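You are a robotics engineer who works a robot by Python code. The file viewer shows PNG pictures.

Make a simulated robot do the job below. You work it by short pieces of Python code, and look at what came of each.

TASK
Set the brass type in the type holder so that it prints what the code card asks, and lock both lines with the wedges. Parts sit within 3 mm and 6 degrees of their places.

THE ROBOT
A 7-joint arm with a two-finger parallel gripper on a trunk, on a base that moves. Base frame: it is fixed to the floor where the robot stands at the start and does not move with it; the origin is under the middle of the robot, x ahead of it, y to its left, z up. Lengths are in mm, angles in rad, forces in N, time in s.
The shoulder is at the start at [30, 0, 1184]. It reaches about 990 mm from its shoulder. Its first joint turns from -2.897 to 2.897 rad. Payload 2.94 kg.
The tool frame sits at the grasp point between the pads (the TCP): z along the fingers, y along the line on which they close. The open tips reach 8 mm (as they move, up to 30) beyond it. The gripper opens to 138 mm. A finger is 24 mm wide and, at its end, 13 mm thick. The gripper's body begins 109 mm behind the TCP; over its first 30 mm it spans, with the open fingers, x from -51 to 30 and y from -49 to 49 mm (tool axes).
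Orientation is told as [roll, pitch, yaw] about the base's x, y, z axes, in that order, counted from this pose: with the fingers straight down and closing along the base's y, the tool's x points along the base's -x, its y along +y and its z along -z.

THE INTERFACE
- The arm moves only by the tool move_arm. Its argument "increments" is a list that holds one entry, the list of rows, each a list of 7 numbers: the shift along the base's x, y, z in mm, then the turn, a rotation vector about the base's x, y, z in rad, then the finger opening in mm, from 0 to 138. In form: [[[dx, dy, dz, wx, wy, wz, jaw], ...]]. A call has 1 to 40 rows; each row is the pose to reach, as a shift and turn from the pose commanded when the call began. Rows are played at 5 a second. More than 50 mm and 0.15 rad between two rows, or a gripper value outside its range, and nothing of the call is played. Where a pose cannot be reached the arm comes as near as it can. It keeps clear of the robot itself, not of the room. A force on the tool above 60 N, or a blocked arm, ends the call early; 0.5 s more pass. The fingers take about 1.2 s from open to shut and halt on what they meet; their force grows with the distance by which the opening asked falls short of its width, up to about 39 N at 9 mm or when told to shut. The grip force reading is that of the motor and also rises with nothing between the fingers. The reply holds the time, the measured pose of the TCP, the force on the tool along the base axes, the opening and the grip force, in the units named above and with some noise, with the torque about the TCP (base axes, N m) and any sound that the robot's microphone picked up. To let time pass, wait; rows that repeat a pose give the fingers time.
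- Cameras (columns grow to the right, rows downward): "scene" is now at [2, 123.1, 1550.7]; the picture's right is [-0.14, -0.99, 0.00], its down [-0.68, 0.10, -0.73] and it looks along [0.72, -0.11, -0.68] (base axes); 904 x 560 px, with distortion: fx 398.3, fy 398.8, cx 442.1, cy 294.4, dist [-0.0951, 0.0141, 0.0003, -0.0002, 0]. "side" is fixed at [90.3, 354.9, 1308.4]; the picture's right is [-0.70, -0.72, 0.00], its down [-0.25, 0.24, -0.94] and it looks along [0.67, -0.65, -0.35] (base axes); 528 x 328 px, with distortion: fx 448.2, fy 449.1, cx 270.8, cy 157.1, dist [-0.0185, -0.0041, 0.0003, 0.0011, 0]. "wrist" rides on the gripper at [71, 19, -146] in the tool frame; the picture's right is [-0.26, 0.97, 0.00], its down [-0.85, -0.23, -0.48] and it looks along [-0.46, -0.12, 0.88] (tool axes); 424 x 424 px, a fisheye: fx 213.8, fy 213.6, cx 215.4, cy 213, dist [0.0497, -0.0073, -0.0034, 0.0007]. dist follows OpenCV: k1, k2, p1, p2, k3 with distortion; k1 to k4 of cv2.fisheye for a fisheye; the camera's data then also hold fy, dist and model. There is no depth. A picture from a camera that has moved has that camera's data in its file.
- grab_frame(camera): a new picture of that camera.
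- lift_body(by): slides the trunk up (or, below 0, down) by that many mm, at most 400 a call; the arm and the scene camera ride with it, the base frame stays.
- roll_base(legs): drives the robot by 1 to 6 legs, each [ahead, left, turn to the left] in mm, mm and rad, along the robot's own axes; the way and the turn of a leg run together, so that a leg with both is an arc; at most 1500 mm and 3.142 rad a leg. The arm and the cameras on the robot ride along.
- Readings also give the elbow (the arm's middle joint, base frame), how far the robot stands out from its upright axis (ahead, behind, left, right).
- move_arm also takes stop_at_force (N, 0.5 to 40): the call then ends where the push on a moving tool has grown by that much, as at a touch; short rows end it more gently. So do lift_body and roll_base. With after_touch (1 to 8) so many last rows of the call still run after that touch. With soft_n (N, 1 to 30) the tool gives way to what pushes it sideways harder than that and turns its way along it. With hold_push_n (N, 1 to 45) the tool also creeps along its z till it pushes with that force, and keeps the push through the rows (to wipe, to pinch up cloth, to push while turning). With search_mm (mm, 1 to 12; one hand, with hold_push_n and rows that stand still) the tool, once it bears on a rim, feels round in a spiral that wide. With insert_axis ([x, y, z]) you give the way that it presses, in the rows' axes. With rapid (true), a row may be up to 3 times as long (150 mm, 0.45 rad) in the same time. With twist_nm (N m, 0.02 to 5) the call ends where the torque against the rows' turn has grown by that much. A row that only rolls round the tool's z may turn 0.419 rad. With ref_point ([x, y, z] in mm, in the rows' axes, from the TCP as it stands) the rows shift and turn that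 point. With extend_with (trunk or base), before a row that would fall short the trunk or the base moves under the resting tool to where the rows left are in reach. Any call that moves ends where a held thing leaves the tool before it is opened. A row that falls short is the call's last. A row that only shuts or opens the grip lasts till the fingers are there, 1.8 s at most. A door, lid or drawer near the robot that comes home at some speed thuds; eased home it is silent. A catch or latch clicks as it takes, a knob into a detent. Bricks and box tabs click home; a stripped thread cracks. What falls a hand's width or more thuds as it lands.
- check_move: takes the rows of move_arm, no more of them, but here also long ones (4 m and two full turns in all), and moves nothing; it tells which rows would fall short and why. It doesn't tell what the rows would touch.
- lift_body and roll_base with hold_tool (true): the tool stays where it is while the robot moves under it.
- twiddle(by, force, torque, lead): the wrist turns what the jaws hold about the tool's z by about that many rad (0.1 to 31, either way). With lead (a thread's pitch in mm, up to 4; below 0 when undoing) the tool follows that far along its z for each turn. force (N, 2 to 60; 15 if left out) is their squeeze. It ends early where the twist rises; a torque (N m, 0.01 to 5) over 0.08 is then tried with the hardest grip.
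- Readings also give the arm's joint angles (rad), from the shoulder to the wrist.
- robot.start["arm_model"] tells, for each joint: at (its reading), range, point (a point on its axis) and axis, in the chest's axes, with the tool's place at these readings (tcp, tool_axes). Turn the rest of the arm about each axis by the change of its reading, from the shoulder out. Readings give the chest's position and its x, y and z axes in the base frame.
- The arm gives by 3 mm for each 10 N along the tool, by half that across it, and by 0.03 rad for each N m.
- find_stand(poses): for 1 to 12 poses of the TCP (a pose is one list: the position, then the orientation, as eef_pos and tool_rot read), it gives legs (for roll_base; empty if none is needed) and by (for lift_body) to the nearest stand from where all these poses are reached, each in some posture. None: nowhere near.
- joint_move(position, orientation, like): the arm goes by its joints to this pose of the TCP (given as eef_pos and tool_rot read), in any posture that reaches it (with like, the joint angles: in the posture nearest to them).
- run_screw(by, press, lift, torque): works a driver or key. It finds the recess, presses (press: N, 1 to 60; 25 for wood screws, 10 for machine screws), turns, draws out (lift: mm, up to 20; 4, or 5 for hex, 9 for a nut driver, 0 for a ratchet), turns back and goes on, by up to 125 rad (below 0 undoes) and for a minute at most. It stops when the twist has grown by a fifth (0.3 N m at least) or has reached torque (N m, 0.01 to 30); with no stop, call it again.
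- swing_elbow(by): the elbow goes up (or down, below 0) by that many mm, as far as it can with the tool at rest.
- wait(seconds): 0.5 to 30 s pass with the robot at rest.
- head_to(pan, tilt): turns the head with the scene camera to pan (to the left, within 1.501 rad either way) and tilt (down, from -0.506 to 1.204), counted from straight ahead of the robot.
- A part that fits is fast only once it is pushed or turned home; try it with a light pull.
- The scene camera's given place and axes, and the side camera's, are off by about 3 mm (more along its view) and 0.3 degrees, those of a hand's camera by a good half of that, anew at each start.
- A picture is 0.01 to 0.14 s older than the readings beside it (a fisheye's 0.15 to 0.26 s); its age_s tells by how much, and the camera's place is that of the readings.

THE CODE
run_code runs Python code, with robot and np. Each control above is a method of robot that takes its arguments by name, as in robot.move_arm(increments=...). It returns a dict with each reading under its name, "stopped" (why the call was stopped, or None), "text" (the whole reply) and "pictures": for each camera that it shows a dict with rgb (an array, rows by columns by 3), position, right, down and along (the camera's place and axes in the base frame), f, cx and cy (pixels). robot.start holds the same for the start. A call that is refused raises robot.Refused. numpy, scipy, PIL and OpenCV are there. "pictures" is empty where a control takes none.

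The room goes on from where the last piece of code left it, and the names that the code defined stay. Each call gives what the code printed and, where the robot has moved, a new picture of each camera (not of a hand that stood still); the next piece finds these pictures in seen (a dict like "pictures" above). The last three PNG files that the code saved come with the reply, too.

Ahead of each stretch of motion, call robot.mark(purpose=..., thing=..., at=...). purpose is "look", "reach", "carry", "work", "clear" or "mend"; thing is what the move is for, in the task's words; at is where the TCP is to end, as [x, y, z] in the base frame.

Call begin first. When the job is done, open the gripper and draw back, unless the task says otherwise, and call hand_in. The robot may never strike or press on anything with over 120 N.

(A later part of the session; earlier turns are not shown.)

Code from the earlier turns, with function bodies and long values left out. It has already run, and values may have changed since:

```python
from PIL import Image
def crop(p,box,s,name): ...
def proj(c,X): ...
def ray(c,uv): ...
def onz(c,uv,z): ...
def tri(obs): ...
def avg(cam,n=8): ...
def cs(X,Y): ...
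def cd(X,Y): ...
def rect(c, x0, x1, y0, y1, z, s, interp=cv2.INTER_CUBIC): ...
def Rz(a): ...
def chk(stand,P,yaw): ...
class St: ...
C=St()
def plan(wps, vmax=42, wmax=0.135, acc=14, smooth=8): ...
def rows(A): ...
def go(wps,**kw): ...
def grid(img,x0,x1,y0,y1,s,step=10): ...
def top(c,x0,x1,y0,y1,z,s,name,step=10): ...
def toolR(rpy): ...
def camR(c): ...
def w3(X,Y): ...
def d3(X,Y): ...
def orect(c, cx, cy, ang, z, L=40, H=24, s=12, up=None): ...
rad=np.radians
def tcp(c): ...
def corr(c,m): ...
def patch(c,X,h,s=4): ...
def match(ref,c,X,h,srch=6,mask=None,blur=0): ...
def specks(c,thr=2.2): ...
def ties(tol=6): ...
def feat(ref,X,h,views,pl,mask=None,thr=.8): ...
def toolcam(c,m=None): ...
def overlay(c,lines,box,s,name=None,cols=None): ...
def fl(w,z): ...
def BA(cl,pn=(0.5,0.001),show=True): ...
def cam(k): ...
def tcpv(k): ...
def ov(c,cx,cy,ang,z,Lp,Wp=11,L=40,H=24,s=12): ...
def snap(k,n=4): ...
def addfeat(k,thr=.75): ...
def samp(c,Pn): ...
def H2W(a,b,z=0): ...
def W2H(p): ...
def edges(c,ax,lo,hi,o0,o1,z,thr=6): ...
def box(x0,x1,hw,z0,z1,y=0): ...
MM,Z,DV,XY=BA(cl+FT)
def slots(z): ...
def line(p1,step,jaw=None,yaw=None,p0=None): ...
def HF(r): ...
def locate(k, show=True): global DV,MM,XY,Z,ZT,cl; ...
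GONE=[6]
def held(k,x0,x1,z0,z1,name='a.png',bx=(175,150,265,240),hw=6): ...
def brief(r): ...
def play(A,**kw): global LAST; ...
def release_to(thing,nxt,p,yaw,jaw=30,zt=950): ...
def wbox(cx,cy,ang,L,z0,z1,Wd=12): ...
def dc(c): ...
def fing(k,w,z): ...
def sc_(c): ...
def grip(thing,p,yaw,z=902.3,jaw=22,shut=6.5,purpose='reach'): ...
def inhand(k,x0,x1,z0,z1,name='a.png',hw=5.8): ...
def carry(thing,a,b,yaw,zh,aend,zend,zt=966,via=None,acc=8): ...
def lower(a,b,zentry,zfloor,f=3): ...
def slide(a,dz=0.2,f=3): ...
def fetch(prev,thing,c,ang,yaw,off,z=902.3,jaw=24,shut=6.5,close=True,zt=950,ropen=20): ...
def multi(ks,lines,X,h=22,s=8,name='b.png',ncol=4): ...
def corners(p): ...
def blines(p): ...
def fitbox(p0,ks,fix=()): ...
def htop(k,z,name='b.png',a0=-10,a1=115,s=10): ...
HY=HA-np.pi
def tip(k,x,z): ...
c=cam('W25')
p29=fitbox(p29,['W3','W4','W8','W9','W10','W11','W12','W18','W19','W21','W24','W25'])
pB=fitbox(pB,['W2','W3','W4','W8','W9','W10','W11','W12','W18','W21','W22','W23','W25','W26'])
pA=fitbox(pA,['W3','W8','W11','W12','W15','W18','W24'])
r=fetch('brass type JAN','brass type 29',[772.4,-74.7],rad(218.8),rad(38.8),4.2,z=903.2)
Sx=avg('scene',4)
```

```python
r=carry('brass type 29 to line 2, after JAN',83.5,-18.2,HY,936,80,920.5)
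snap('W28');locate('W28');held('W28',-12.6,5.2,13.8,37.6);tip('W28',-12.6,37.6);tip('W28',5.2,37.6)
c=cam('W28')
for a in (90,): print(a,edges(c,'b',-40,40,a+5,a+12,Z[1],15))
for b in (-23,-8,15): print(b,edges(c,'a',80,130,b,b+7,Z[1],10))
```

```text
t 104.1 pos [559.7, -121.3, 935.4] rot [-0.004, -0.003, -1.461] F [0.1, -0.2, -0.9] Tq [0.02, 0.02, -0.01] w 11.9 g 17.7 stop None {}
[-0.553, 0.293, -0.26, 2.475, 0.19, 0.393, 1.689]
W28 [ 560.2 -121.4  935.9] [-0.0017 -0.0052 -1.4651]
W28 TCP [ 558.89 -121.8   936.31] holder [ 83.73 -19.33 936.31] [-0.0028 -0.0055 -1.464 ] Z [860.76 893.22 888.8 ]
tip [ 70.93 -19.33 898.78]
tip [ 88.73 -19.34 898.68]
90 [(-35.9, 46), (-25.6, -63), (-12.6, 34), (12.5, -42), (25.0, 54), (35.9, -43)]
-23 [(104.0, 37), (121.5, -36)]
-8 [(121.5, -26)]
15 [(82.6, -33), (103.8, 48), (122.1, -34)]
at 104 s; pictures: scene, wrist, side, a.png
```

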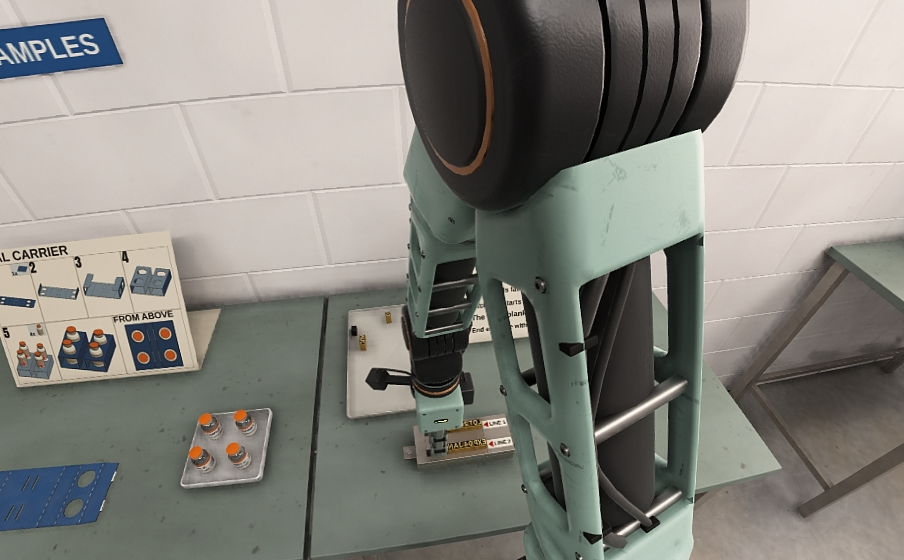

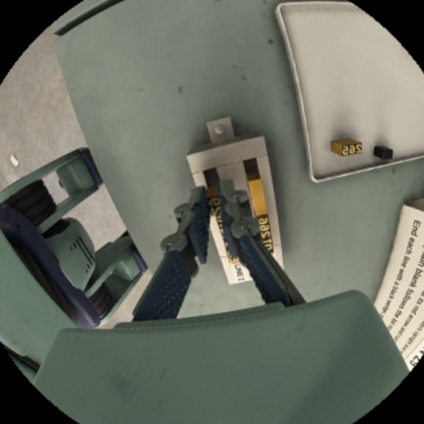

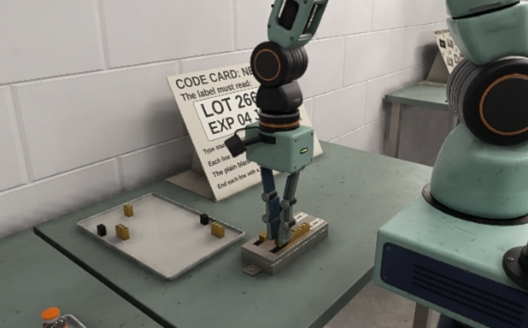

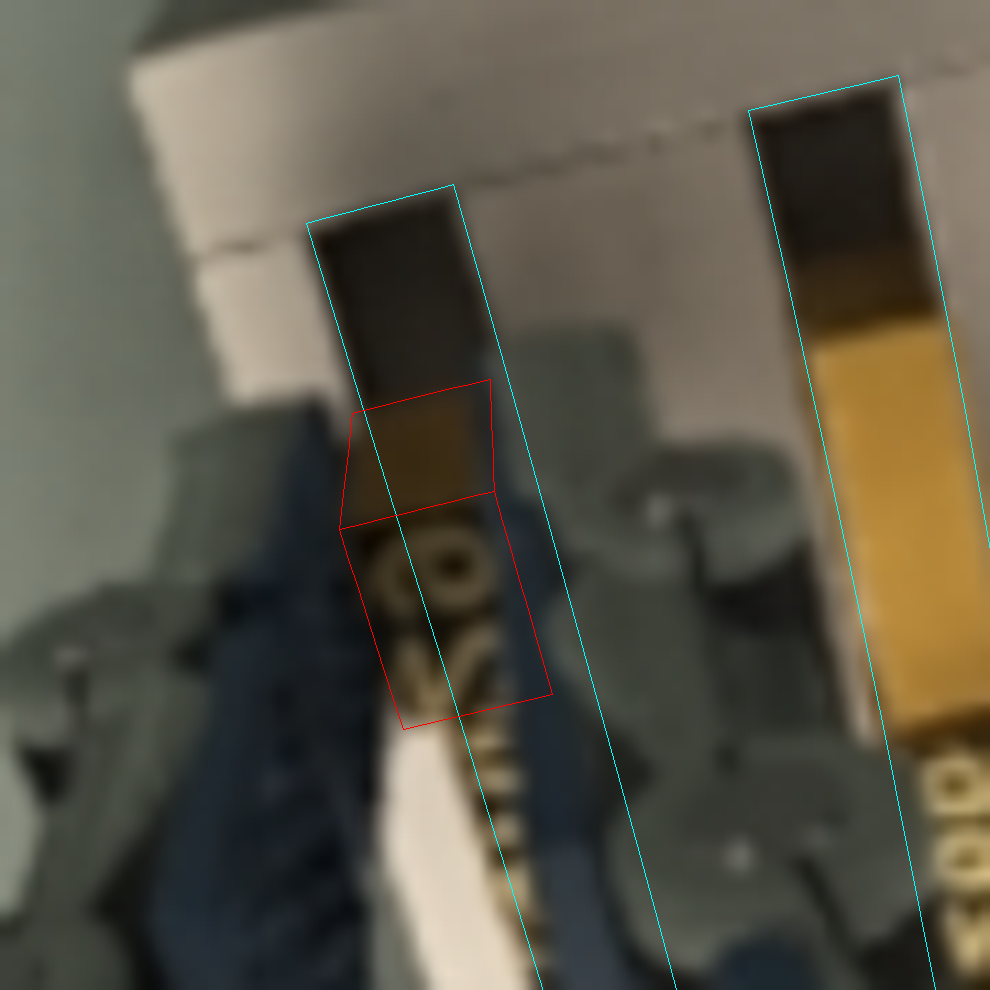

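```python
r=lower(82.3,-18.1,933.3,924.4)
if r['eef_pos'][2]<923.3: r=slide(78,dz=0)
snap('W29');locate('W29');held('W29',-12.6,5.2,13.8,37.6);tip('W29',-12.6,37.6);tip('W29',5.2,37.6)
# tray rim height and place near the wedges
ims=[np.array(grid(rect(cam(k),735,785,-150,-90,870,7),735,785,-150,-90,7)) for k in ('W10','W21','W28')]+[np.array(grid(rect(cam(k),835,885,35,95,870,7),835,885,35,95,7)) for k in ('W3','W15','W24')]
Image.fromarray(np.vstack([np.hstack(ims[:3]),np.hstack(ims[3:])])).save('b.png')
```

```text
t 105.6 pos [560.6, -122.4, 928.1] rot [-0.004, -0.003, -1.461] F [-1.9, -0.1, 0.0] Tq [0.02, 0.06, 0.0] w 11.9 g 18.2 stop stopped in row 5: the force on the tool changed by as much as was asked; the commanded pose now lies on the row's line, as far along as the tool got {}
  holder a,b,z [ 82.9 -17.7 928.1] F a,b,z [ 0.1 -1.9  0. ]
W29 [ 558.9 -123.   930.6] [-0.0048 -0.0042 -1.4637]
W29 TCP [ 559.54 -122.91  929.11] holder [ 82.56 -18.8  929.11] [-0.0042 -0.0039 -1.4636] Z [860.79 893.26 888.83]
tip [ 69.81 -18.84 891.56]
tip [ 87.61 -18.86 891.49]
at 106 s; pictures: scene, wrist, side, a.png, b.png
```

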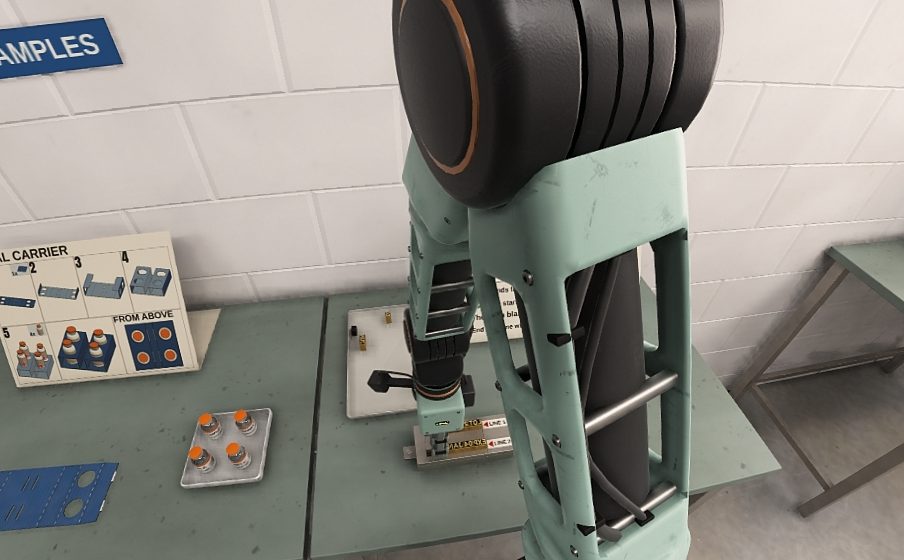

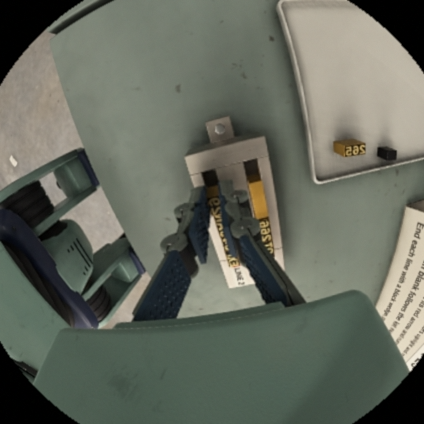

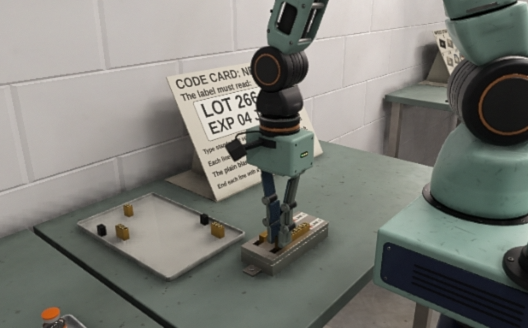

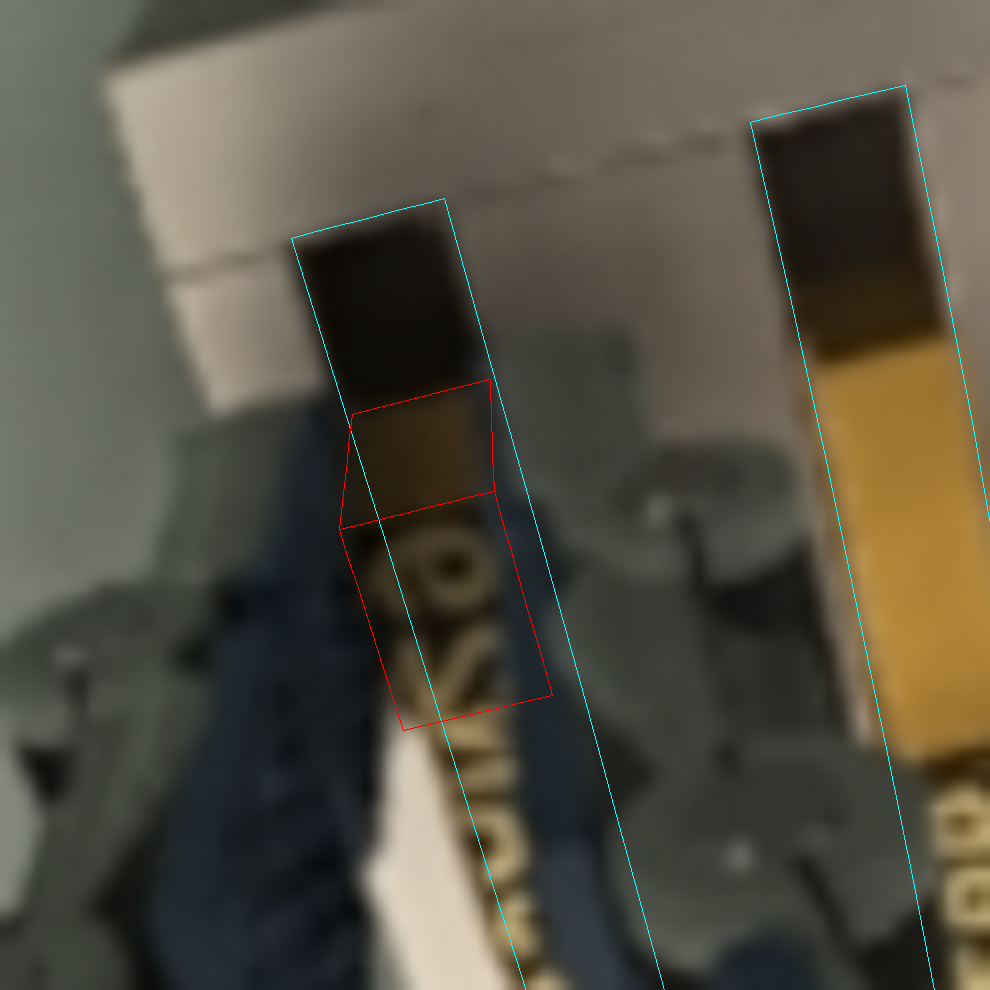

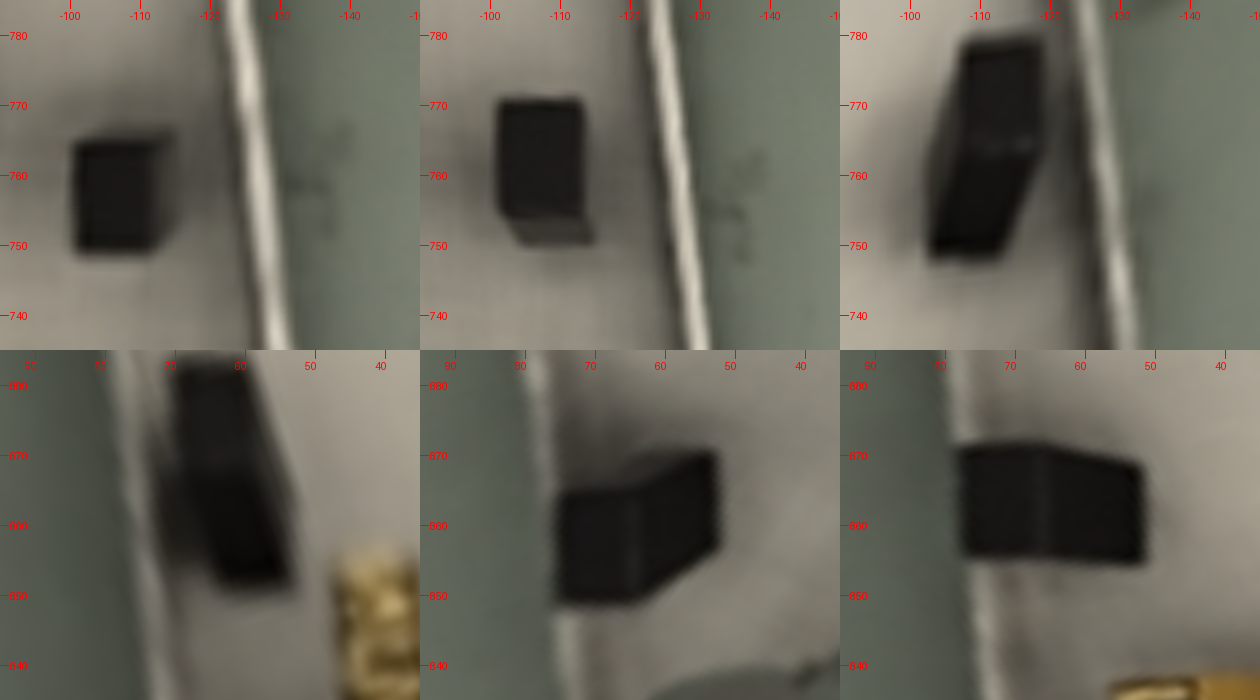

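```python
r=lower(82.0,-18.6,927,924.4,f=4)
if r['eef_pos'][2]<923.3: r=slide(78,dz=0)
snap('W30');locate('W30');held('W30',-12.6,5.2,13.8,37.6);tip('W30',-12.6,37.6);tip('W30',5.2,37.6)
htop('W30',906.8)
```

```text
t 107.0 pos [558.8, -122.9, 922.7] rot [-0.004, -0.003, -1.461] F [0.6, -0.5, 0.0] Tq [0.0, -0.01, -0.02] w 11.9 g 18.1 stop None {}
  holder a,b,z [ 82.6 -19.5 922.7] F a,b,z [-0.6  0.5  0. ]
t 108.7 pos [559.6, -124.5, 921.9] rot [-0.001, 0.001, -1.464] F [-0.4, -0.4, -1.1] Tq [-0.01, 0.0, -0.01] w 11.9 g 17.8 stop stopped in row 5: the force on the tool changed by as much as was asked; the commanded pose now lies on the row's line, as far along as the tool got {}
  holder a,b,z [ 81.  -18.9 921.9] F a,b,z [-0.4 -0.4 -1.1]
W30 [ 559.6 -125.4  923.2] [-0.0023 -0.0002 -1.4656]
W30 TCP [ 559.51 -124.92  922.28] holder [ 80.56 -19.04 922.28] [-0.0026 -0.0004 -1.4638] Z [860.88 893.34 888.92]
tip [ 67.94 -19.03 884.68]
tip [ 85.74 -19.04 884.68]
at 109 s; pictures: scene, wrist, side, a.png, b.png
```

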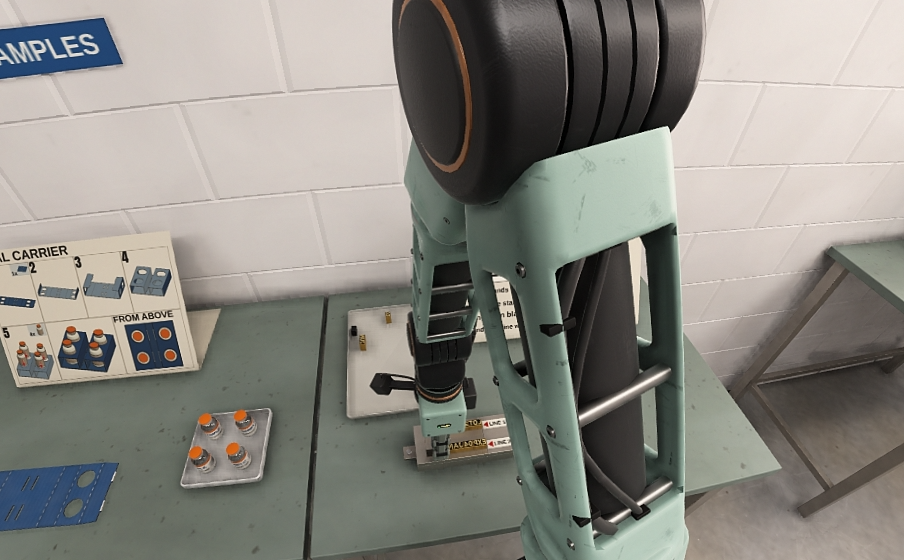

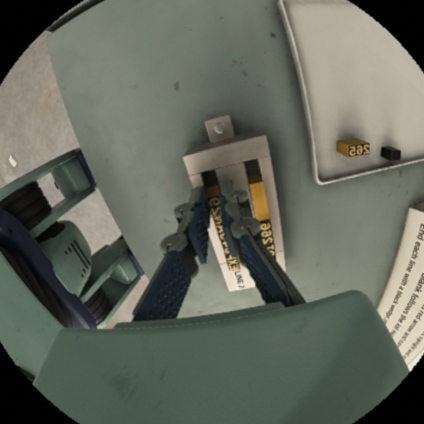

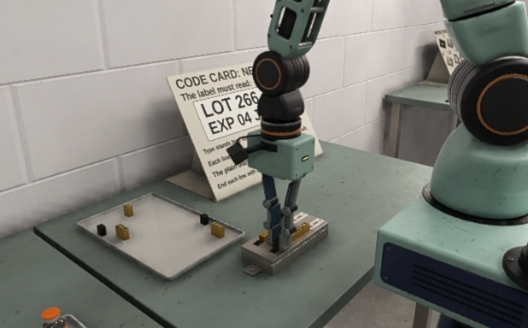

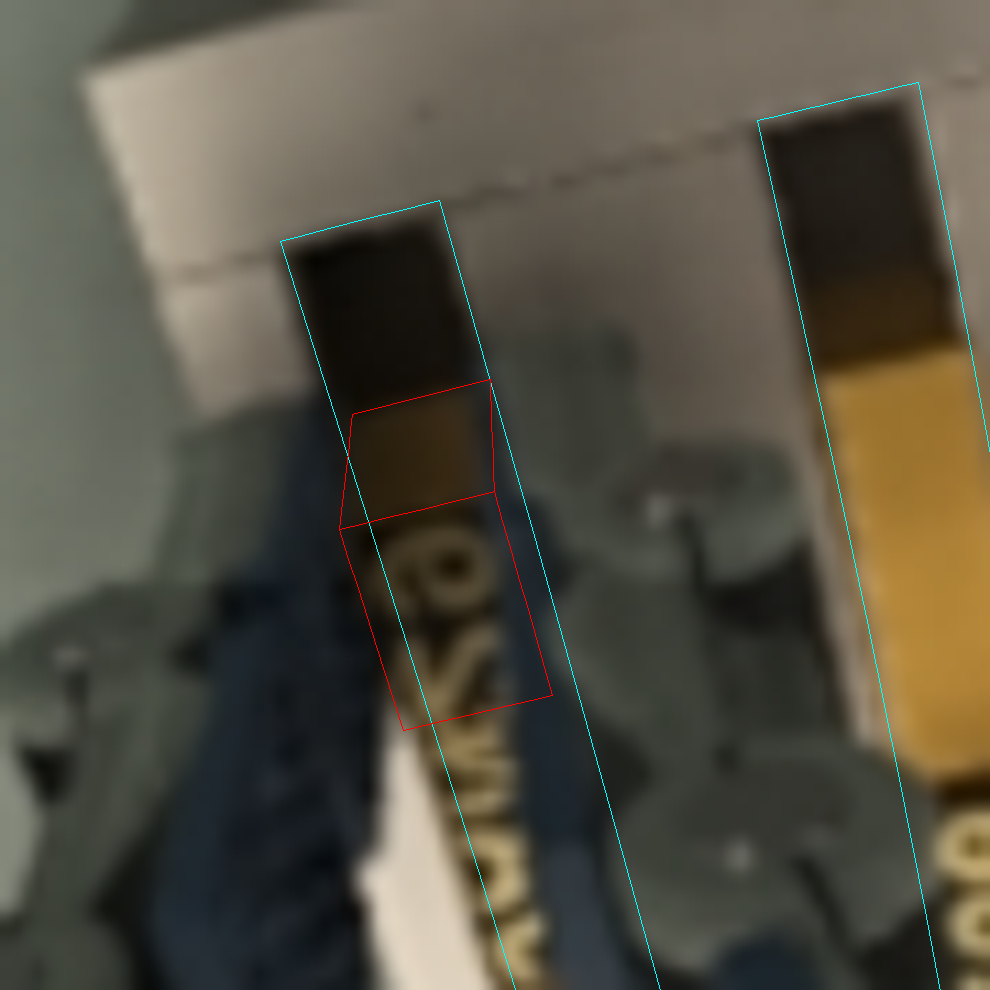

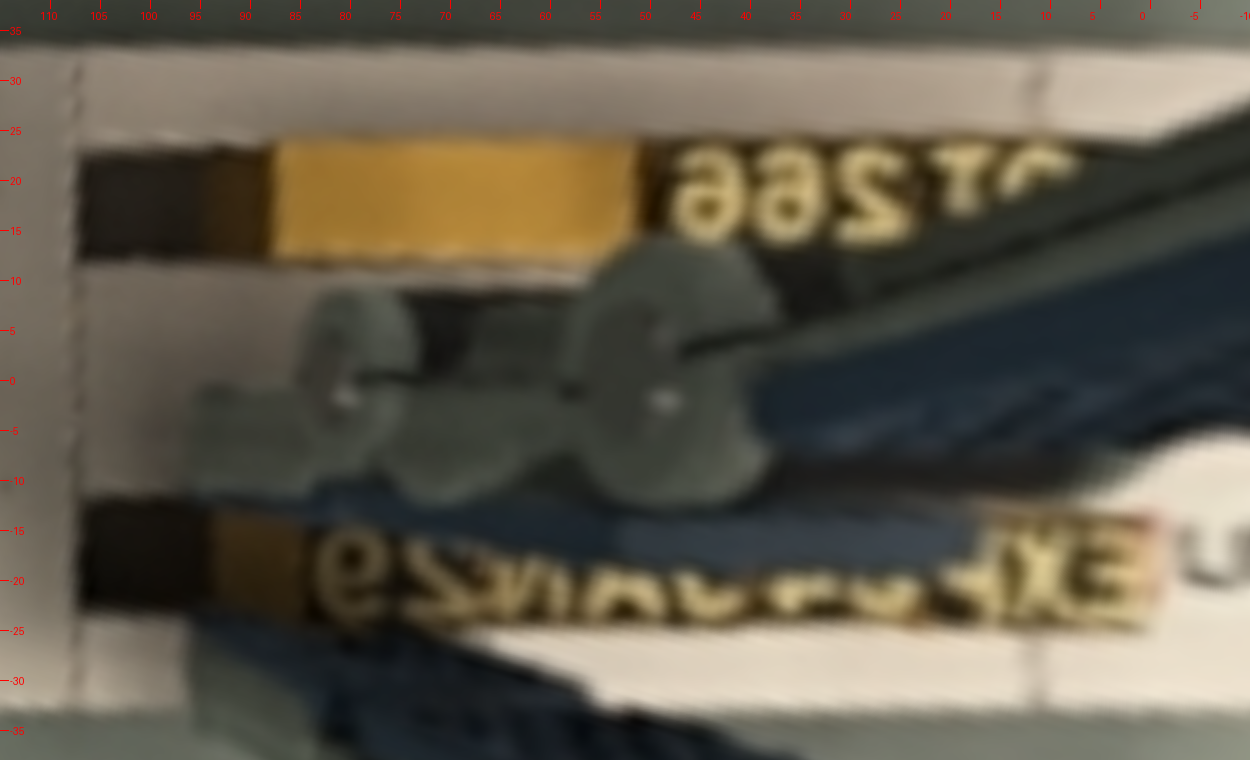

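```python
r=fetch('brass type 29','black wedge for line 1',[758.4,-108.8],rad(180.6),rad(0.6),5.0,z=902.3,jaw=22,shut=5.5)
snap('W31');locate('W31');inhand('W31',-12.5,2.5,17.5,37,hw=5.5);print(r['joint angles'])
Sx=avg('scene',4);htop(sc_(Sx),906.5,'c.png',s=7);htop('W31',906.8,'b.png')
```

```text
t 109.3 pos [559.6, -124.5, 921.8] rot [-0.001, 0.001, -1.464] F [0.5, -0.6, -0.5] Tq [-0.02, 0.0, -0.04] w 20.1 g 0.1 stop None {'mean force': [-0.22, 0.29, -0.07]}
t 113.9 pos [753.0, -108.1, 904.0] rot [-0.003, 0.006, 0.01] F [-0.2, -0.2, 0.4] Tq [0.0, 0.03, 0.01] w 11.9 g 25.2 stop None {'mean force': [-0.21, 0.14, 0.22]}
W31 [ 753.4 -108.4  902.8] [-0.003   0.0037  0.01  ]
W31 TCP [ 752.97 -109.16  902.79] holder [ 75.67 175.   902.79] [-0.0028  0.0038  0.0094] Z [860.84 893.28 888.88]
[-0.134, 0.684, 0.047, 1.843, -0.052, 0.62, 0.304]
at 114 s; pictures: scene, wrist, side, a.png, c.png, b.png
```

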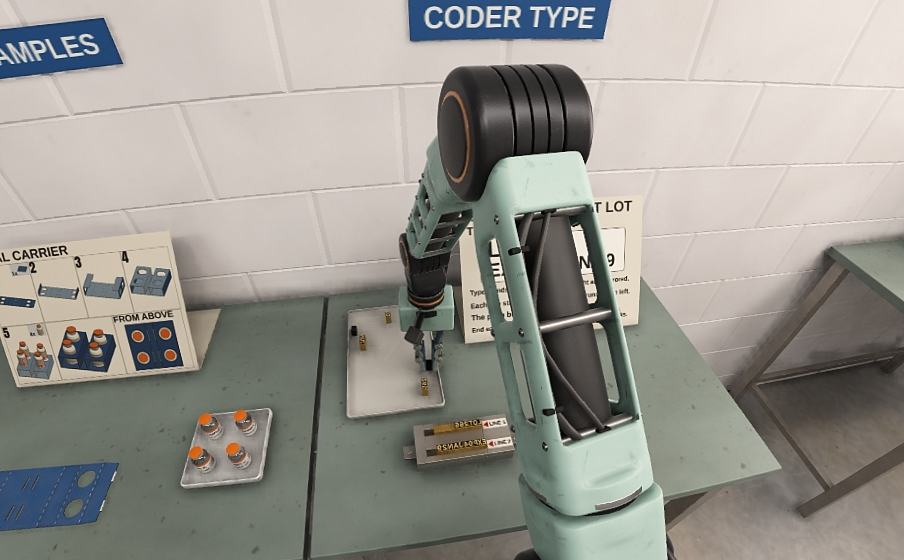

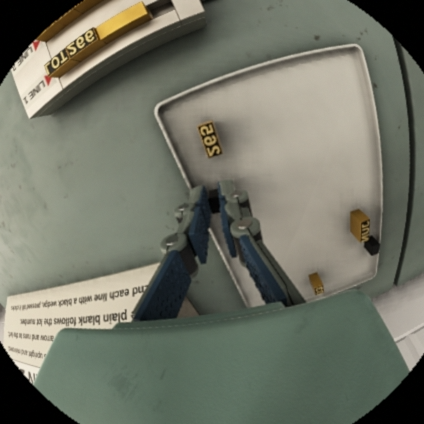

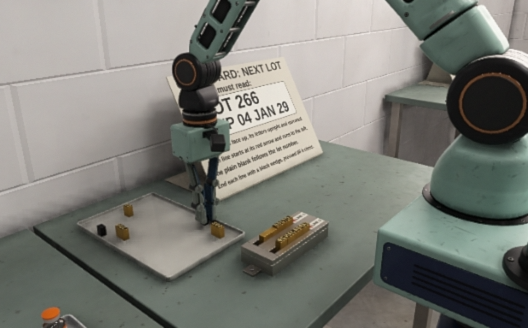

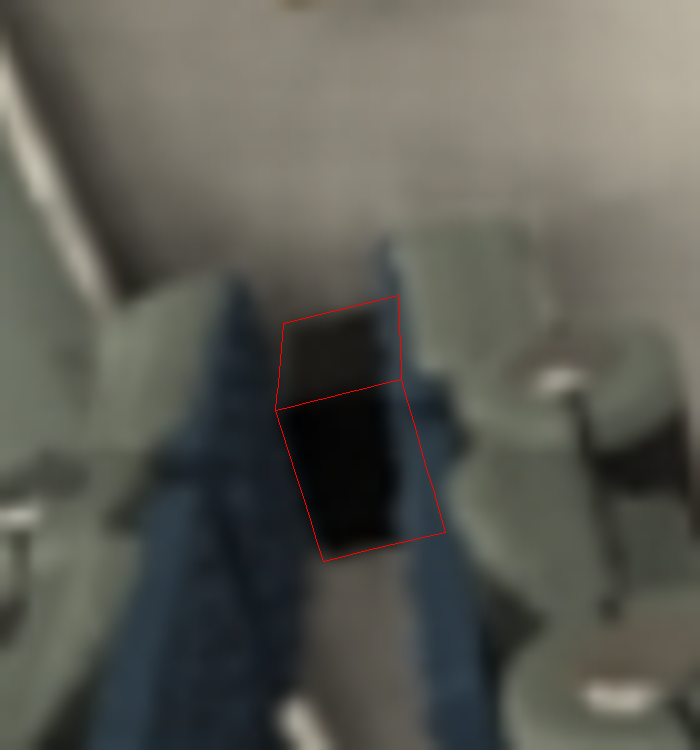

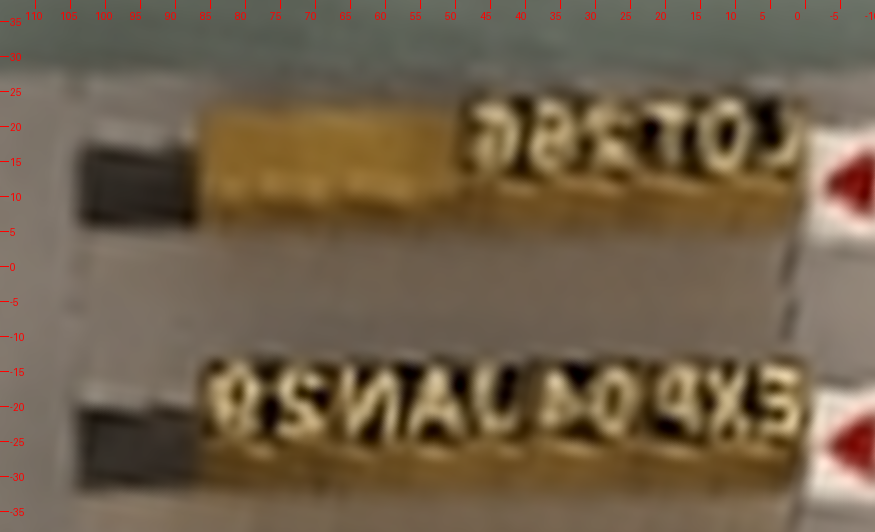

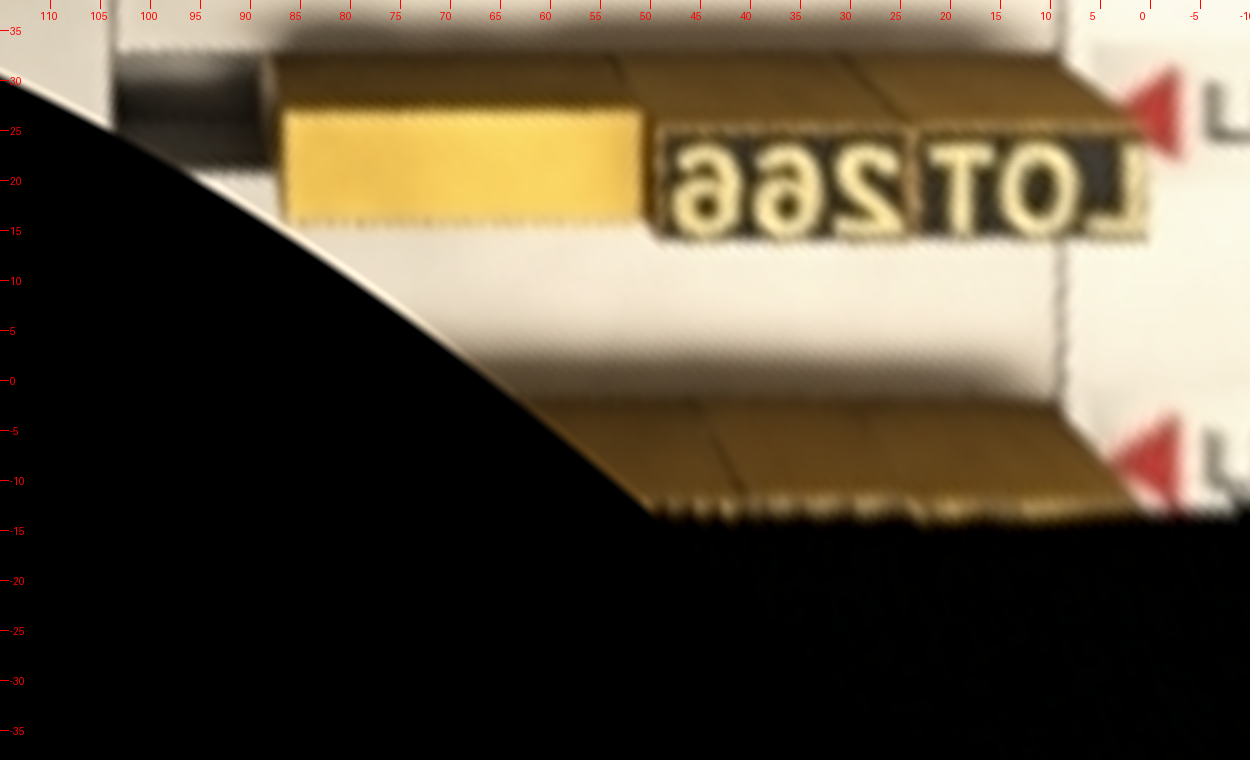

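```python
r=carry('black wedge to the end of line 1',100.5,19.5,HY,944,100.5,920.8,zt=964,acc=7)
snap('W32');locate('W32');held('W32',-12.8,2.2,18.5,38,hw=5.6);tip('W32',-12.8,38);tip('W32',2.2,38)
def ends(k):
    c=cam(k)
    print('b',edges(c,'b',-40,40,96,102,Z[1],15))
    for b in (-23,-8,15): print(b,edges(c,'a',95,130,b,b+7,Z[1],10))
    print('blank end',edges(c,'a',80,92,15,22,902.4,10),'29 end',edges(c,'a',80,92,-23,-15,906.6,5))
ends('W32');ends('W25');ends('W22')
```

```text
t 118.3 pos [595.4, -102.3, 944.3] rot [-0.004, 0.002, -1.464] F [0.2, -0.1, -0.5] Tq [0.0, 0.0, -0.02] w 11.9 g 25.4 stop None {}
[-0.571, 0.34, -0.279, 2.344, 0.204, 0.483, 1.689]
W32 [ 595.8 -103.6  944.8] [-0.0046  0.0003 -1.4656]
W32 TCP [ 594.65 -102.25  945.19] holder [ 99.37  18.32 945.19] [-0.0052  0.0011 -1.4655] Z [860.85 893.28 888.88]
tip [ 86.61  18.2  907.18]
tip [101.61  18.22 907.2 ]
b [(-35.6, 51), (-25.5, -78), (-22.3, 30), (-12.1, 35), (-8.1, -49), (7.8, 62), (12.3, -59), (22.8, 17), (37.0, -16)]
-23 [(100.9, -10), (103.7, 46), (121.4, -72)]
-8 [(101.6, 32), (104.1, 24), (121.3, -64)]
15 [(95.9, 17), (103.3, 20), (121.4, -28)]
blank end [] 29 end [(81.9, 5), (84.7, -7), (87.7, 8), (89.6, -10), (91.6, 8)]
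b [(-35.7, 50), (-25.7, -68), (-23.7, 17), (-12.7, 33), (12.5, -47), (25.2, 51), (35.9, -42)]
-23 [(103.5, 47), (121.2, -44)]
-8 [(102.6, -10), (103.9, 16), (121.2, -32)]
15 [(103.5, 48), (121.5, -39)]
blank end [(86.0, -38)] 29 end []
b [(-36.0, 43), (-25.8, -61), (-12.6, 29), (12.6, -44), (25.2, 57), (35.9, -38)]
-23 [(103.4, 37), (121.2, -49)]
-8 [(102.6, -15), (103.9, 23), (121.0, -28), (127.5, 15)]
15 [(103.4, 58), (121.4, -41)]
blank end [(85.8, -27)] 29 end []
at 118 s; pictures: scene, wrist, side, a.png
```

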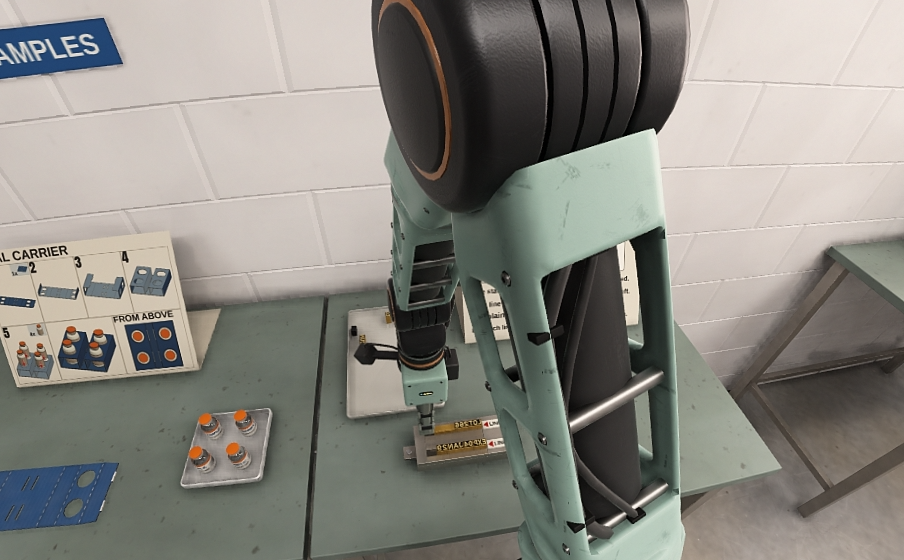

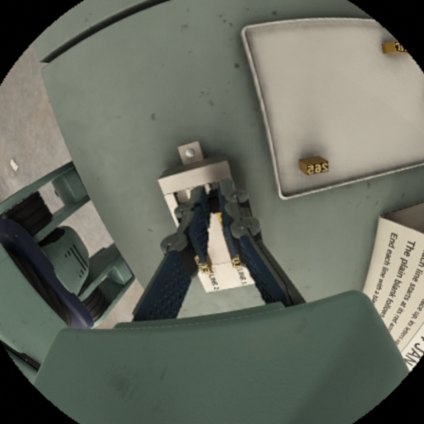

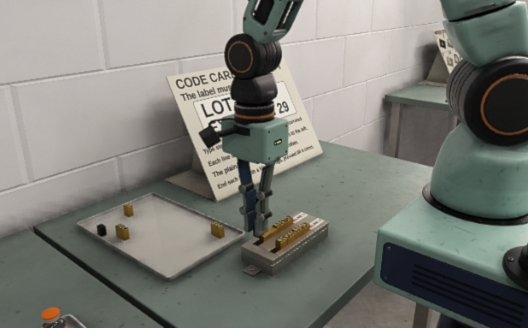

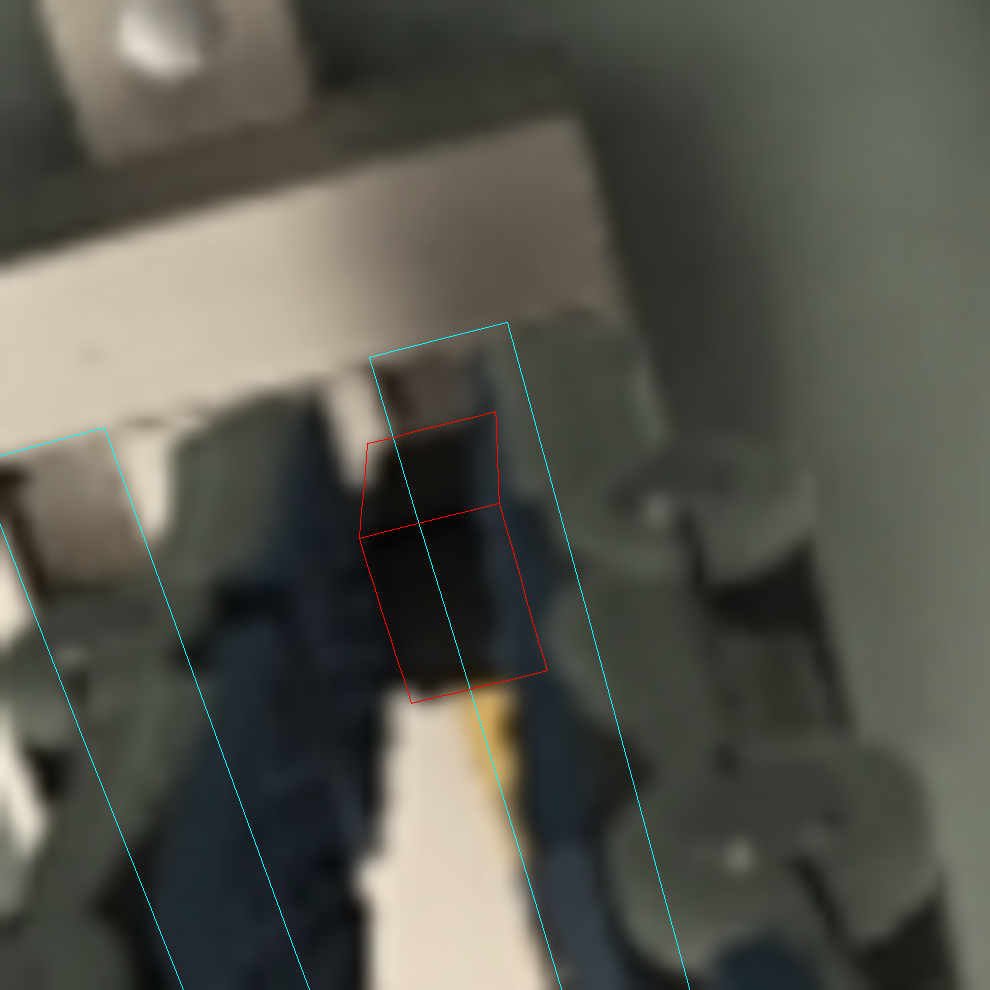

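```python
r=lower(101.0,20.0,942,921,f=4);print(r['text'])
snap('W33');locate('W33');held('W33',-12.4,2.2,18.5,38,hw=5.6);tip('W33',-12.4,38);tip('W33',2.2,38)
crop(avg('side',4),(235,195,335,280),10,'c.png')
```

```text
t 122.1 pos [594.7, -99.3, 922.8] rot [-0.004, 0.002, -1.464] F [-0.6, 1.8, -3.3] Tq [0.06, 0.04, 0.01] w 11.9 g 25.1 stop stopped in row 16: the force on the tool changed by as much as was asked; the commanded pose now lies on the row's line, as far along as the tool got {'heard': 'snap'}
  holder a,b,z [102.3  18.7 922.8] F a,b,z [ 1.9 -0.4 -3.3]
t: 122.1
eef_pos: [594.7, -99.3, 922.8]
tool_rot: [-0.004, 0.002, -1.464]
contact_force: [-0.6, 1.8, -3.3]
wrist_torque: [0.06, 0.04, 0.01]
width: 11.9
grip_force: 25.1
joint angles: [-0.539, 0.407, -0.243, 2.347, 0.248, 0.414, 1.651]
elbow: [430.6, -142.5, 1500.7]
joints allow a turn about the tool's z of: [2.269, -5.934]
trunk travel left (down, up): [-404.0, 50.0]
robot x, y, heading: [260.7, -241.4, 0.101]
stands out: [398.0, 283.0, 283.0, 283.0]
chest position: [257.0, -240.9, 1183.8]
chest axes: [[0.9951, 0.0994, -0.0001], [-0.0994, 0.9951, -0.0003], [0.0001, 0.0003, 1.0]]
head pan, tilt: [-0.145, 0.75]
heard: snap
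stopped in row 16: the force on the tool changed by as much as was asked; the commanded pose now lies on the row's line, as far along as the tool got
W33 [ 595.5 -101.   921.8] [-0.0053  0.0018 -1.465 ]
W33 TCP [ 595.25 -100.56  921.25] holder [100.98  19.09 921.25] [-0.0053  0.0021 -1.4643] Z [860.86 893.28 888.89]
tip [ 88.66  18.99 883.23]
tip [103.26  18.99 883.26]
at 122 s; pictures: scene, wrist, side, a.png, c.png
```

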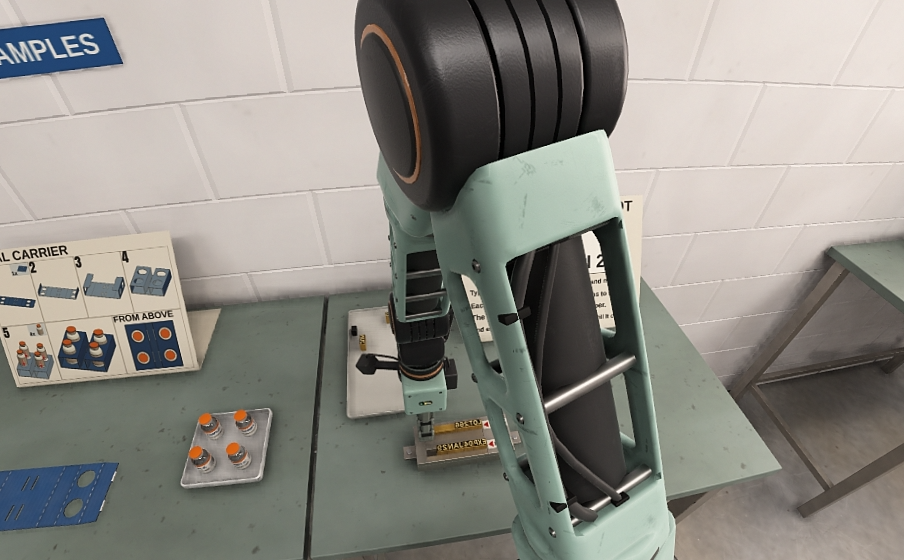

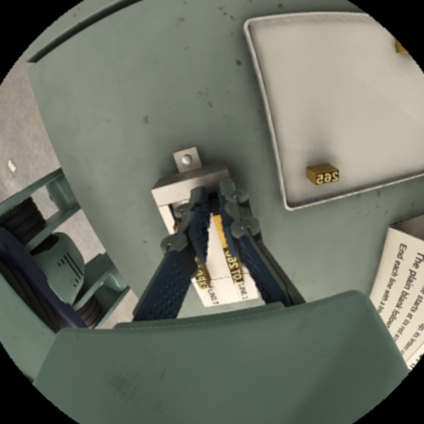

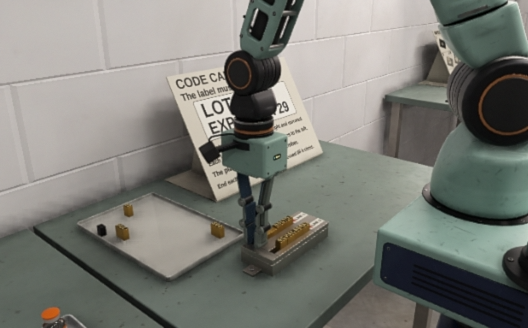

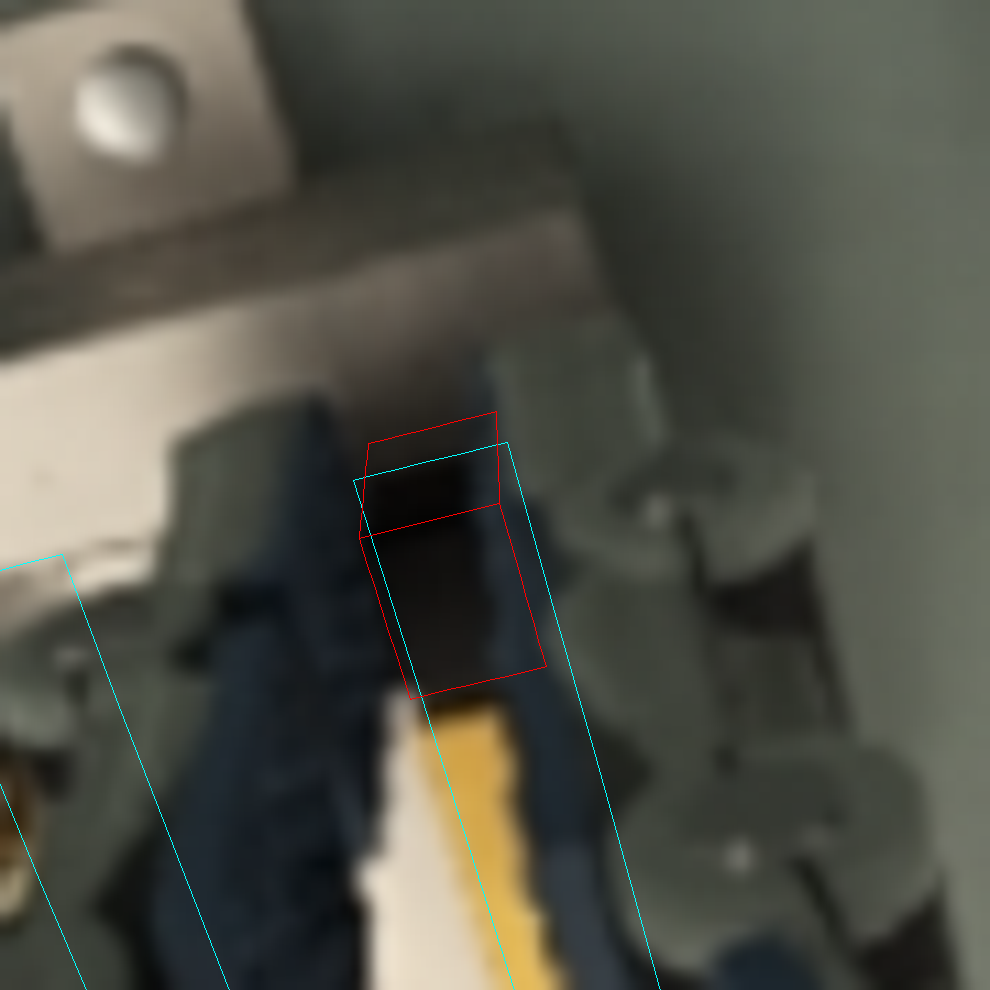

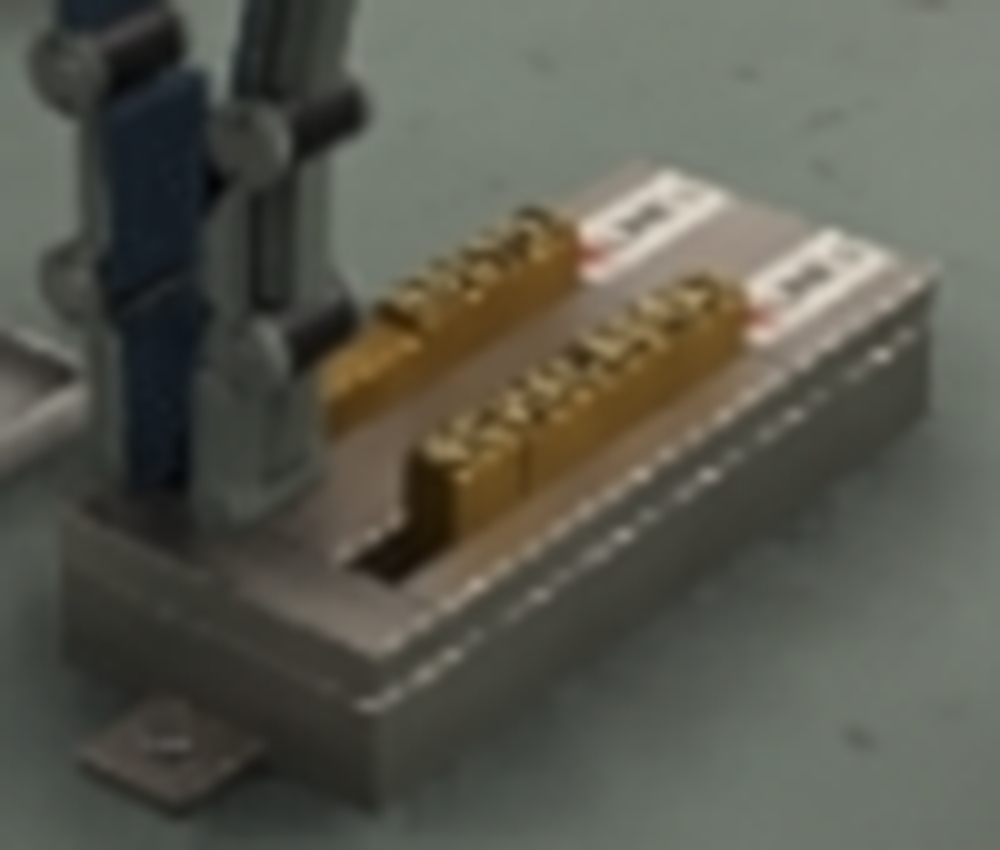

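```python
def zrow(z): return [*C.p[:2],z,C.yaw,C.jaw]
print(C.p)
robot.mark(purpose='work',thing='black wedge of line 1: press home and try with a light pull',at=[*C.p[:2].round(1).tolist(),921.0])
r=play([zrow(921.3),zrow(919.8),zrow(918.6),zrow(918.6),zrow(918.6)]);HF(r)
snap('W34');locate('W34')
r=play([zrow(920.6),zrow(922.6),zrow(922.6),zrow(922.6)]);HF(r)
snap('W35');locate('W35')
a=inhand('W33',-12.4,2.2,18.5,38,None,5.6);b=inhand('W35',-12.4,2.2,18.5,38,None,5.6)
Image.fromarray(np.clip(np.hstack([a,b]).astype(float)*1.8,0,255).astype(np.uint8)).save('a.png')
```

```text
[ 596.15408768 -100.44658622  922.8       ]
t 123.2 pos [594.7, -99.4, 922.8] rot [-0.002, 0.004, -1.464] F [-1.8, 2.9, 8.0] Tq [0.02, 0.09, 0.04] w 11.9 g 25.5 stop None {'mean force': [-1.05, 2.73, 8.51]}
  holder a,b,z [102.2  18.7 922.8] F a,b,z [ 2.8 -0.8  8.5]
W34 [ 595.5 -101.1  921.7] [-0.0043  0.0022 -1.4649]
W34 TCP [ 595.24 -100.64  921.25] holder [100.9   19.07 921.25] [-0.0042  0.0022 -1.4641] Z [860.9  893.29 888.92]
t 124.1 pos [594.7, -99.4, 922.8] rot [-0.004, 0.004, -1.464] F [0.1, 2.9, -0.4] Tq [0.06, 0.05, 0.02] w 11.9 g 25.1 stop None {'mean force': [-0.32, 3.09, -0.43]}
  holder a,b,z [102.2  18.7 922.8] F a,b,z [ 3.1  0.  -0.4]
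W35 [ 595.5 -101.1  921.7] [-0.0046  0.0026 -1.4649]
W35 TCP [ 595.26 -100.69  921.31] holder [100.85  19.08 921.31] [-0.0045  0.0027 -1.4641] Z [860.96 893.34 888.97]
at 124 s; pictures: scene, wrist, side, a.png
```

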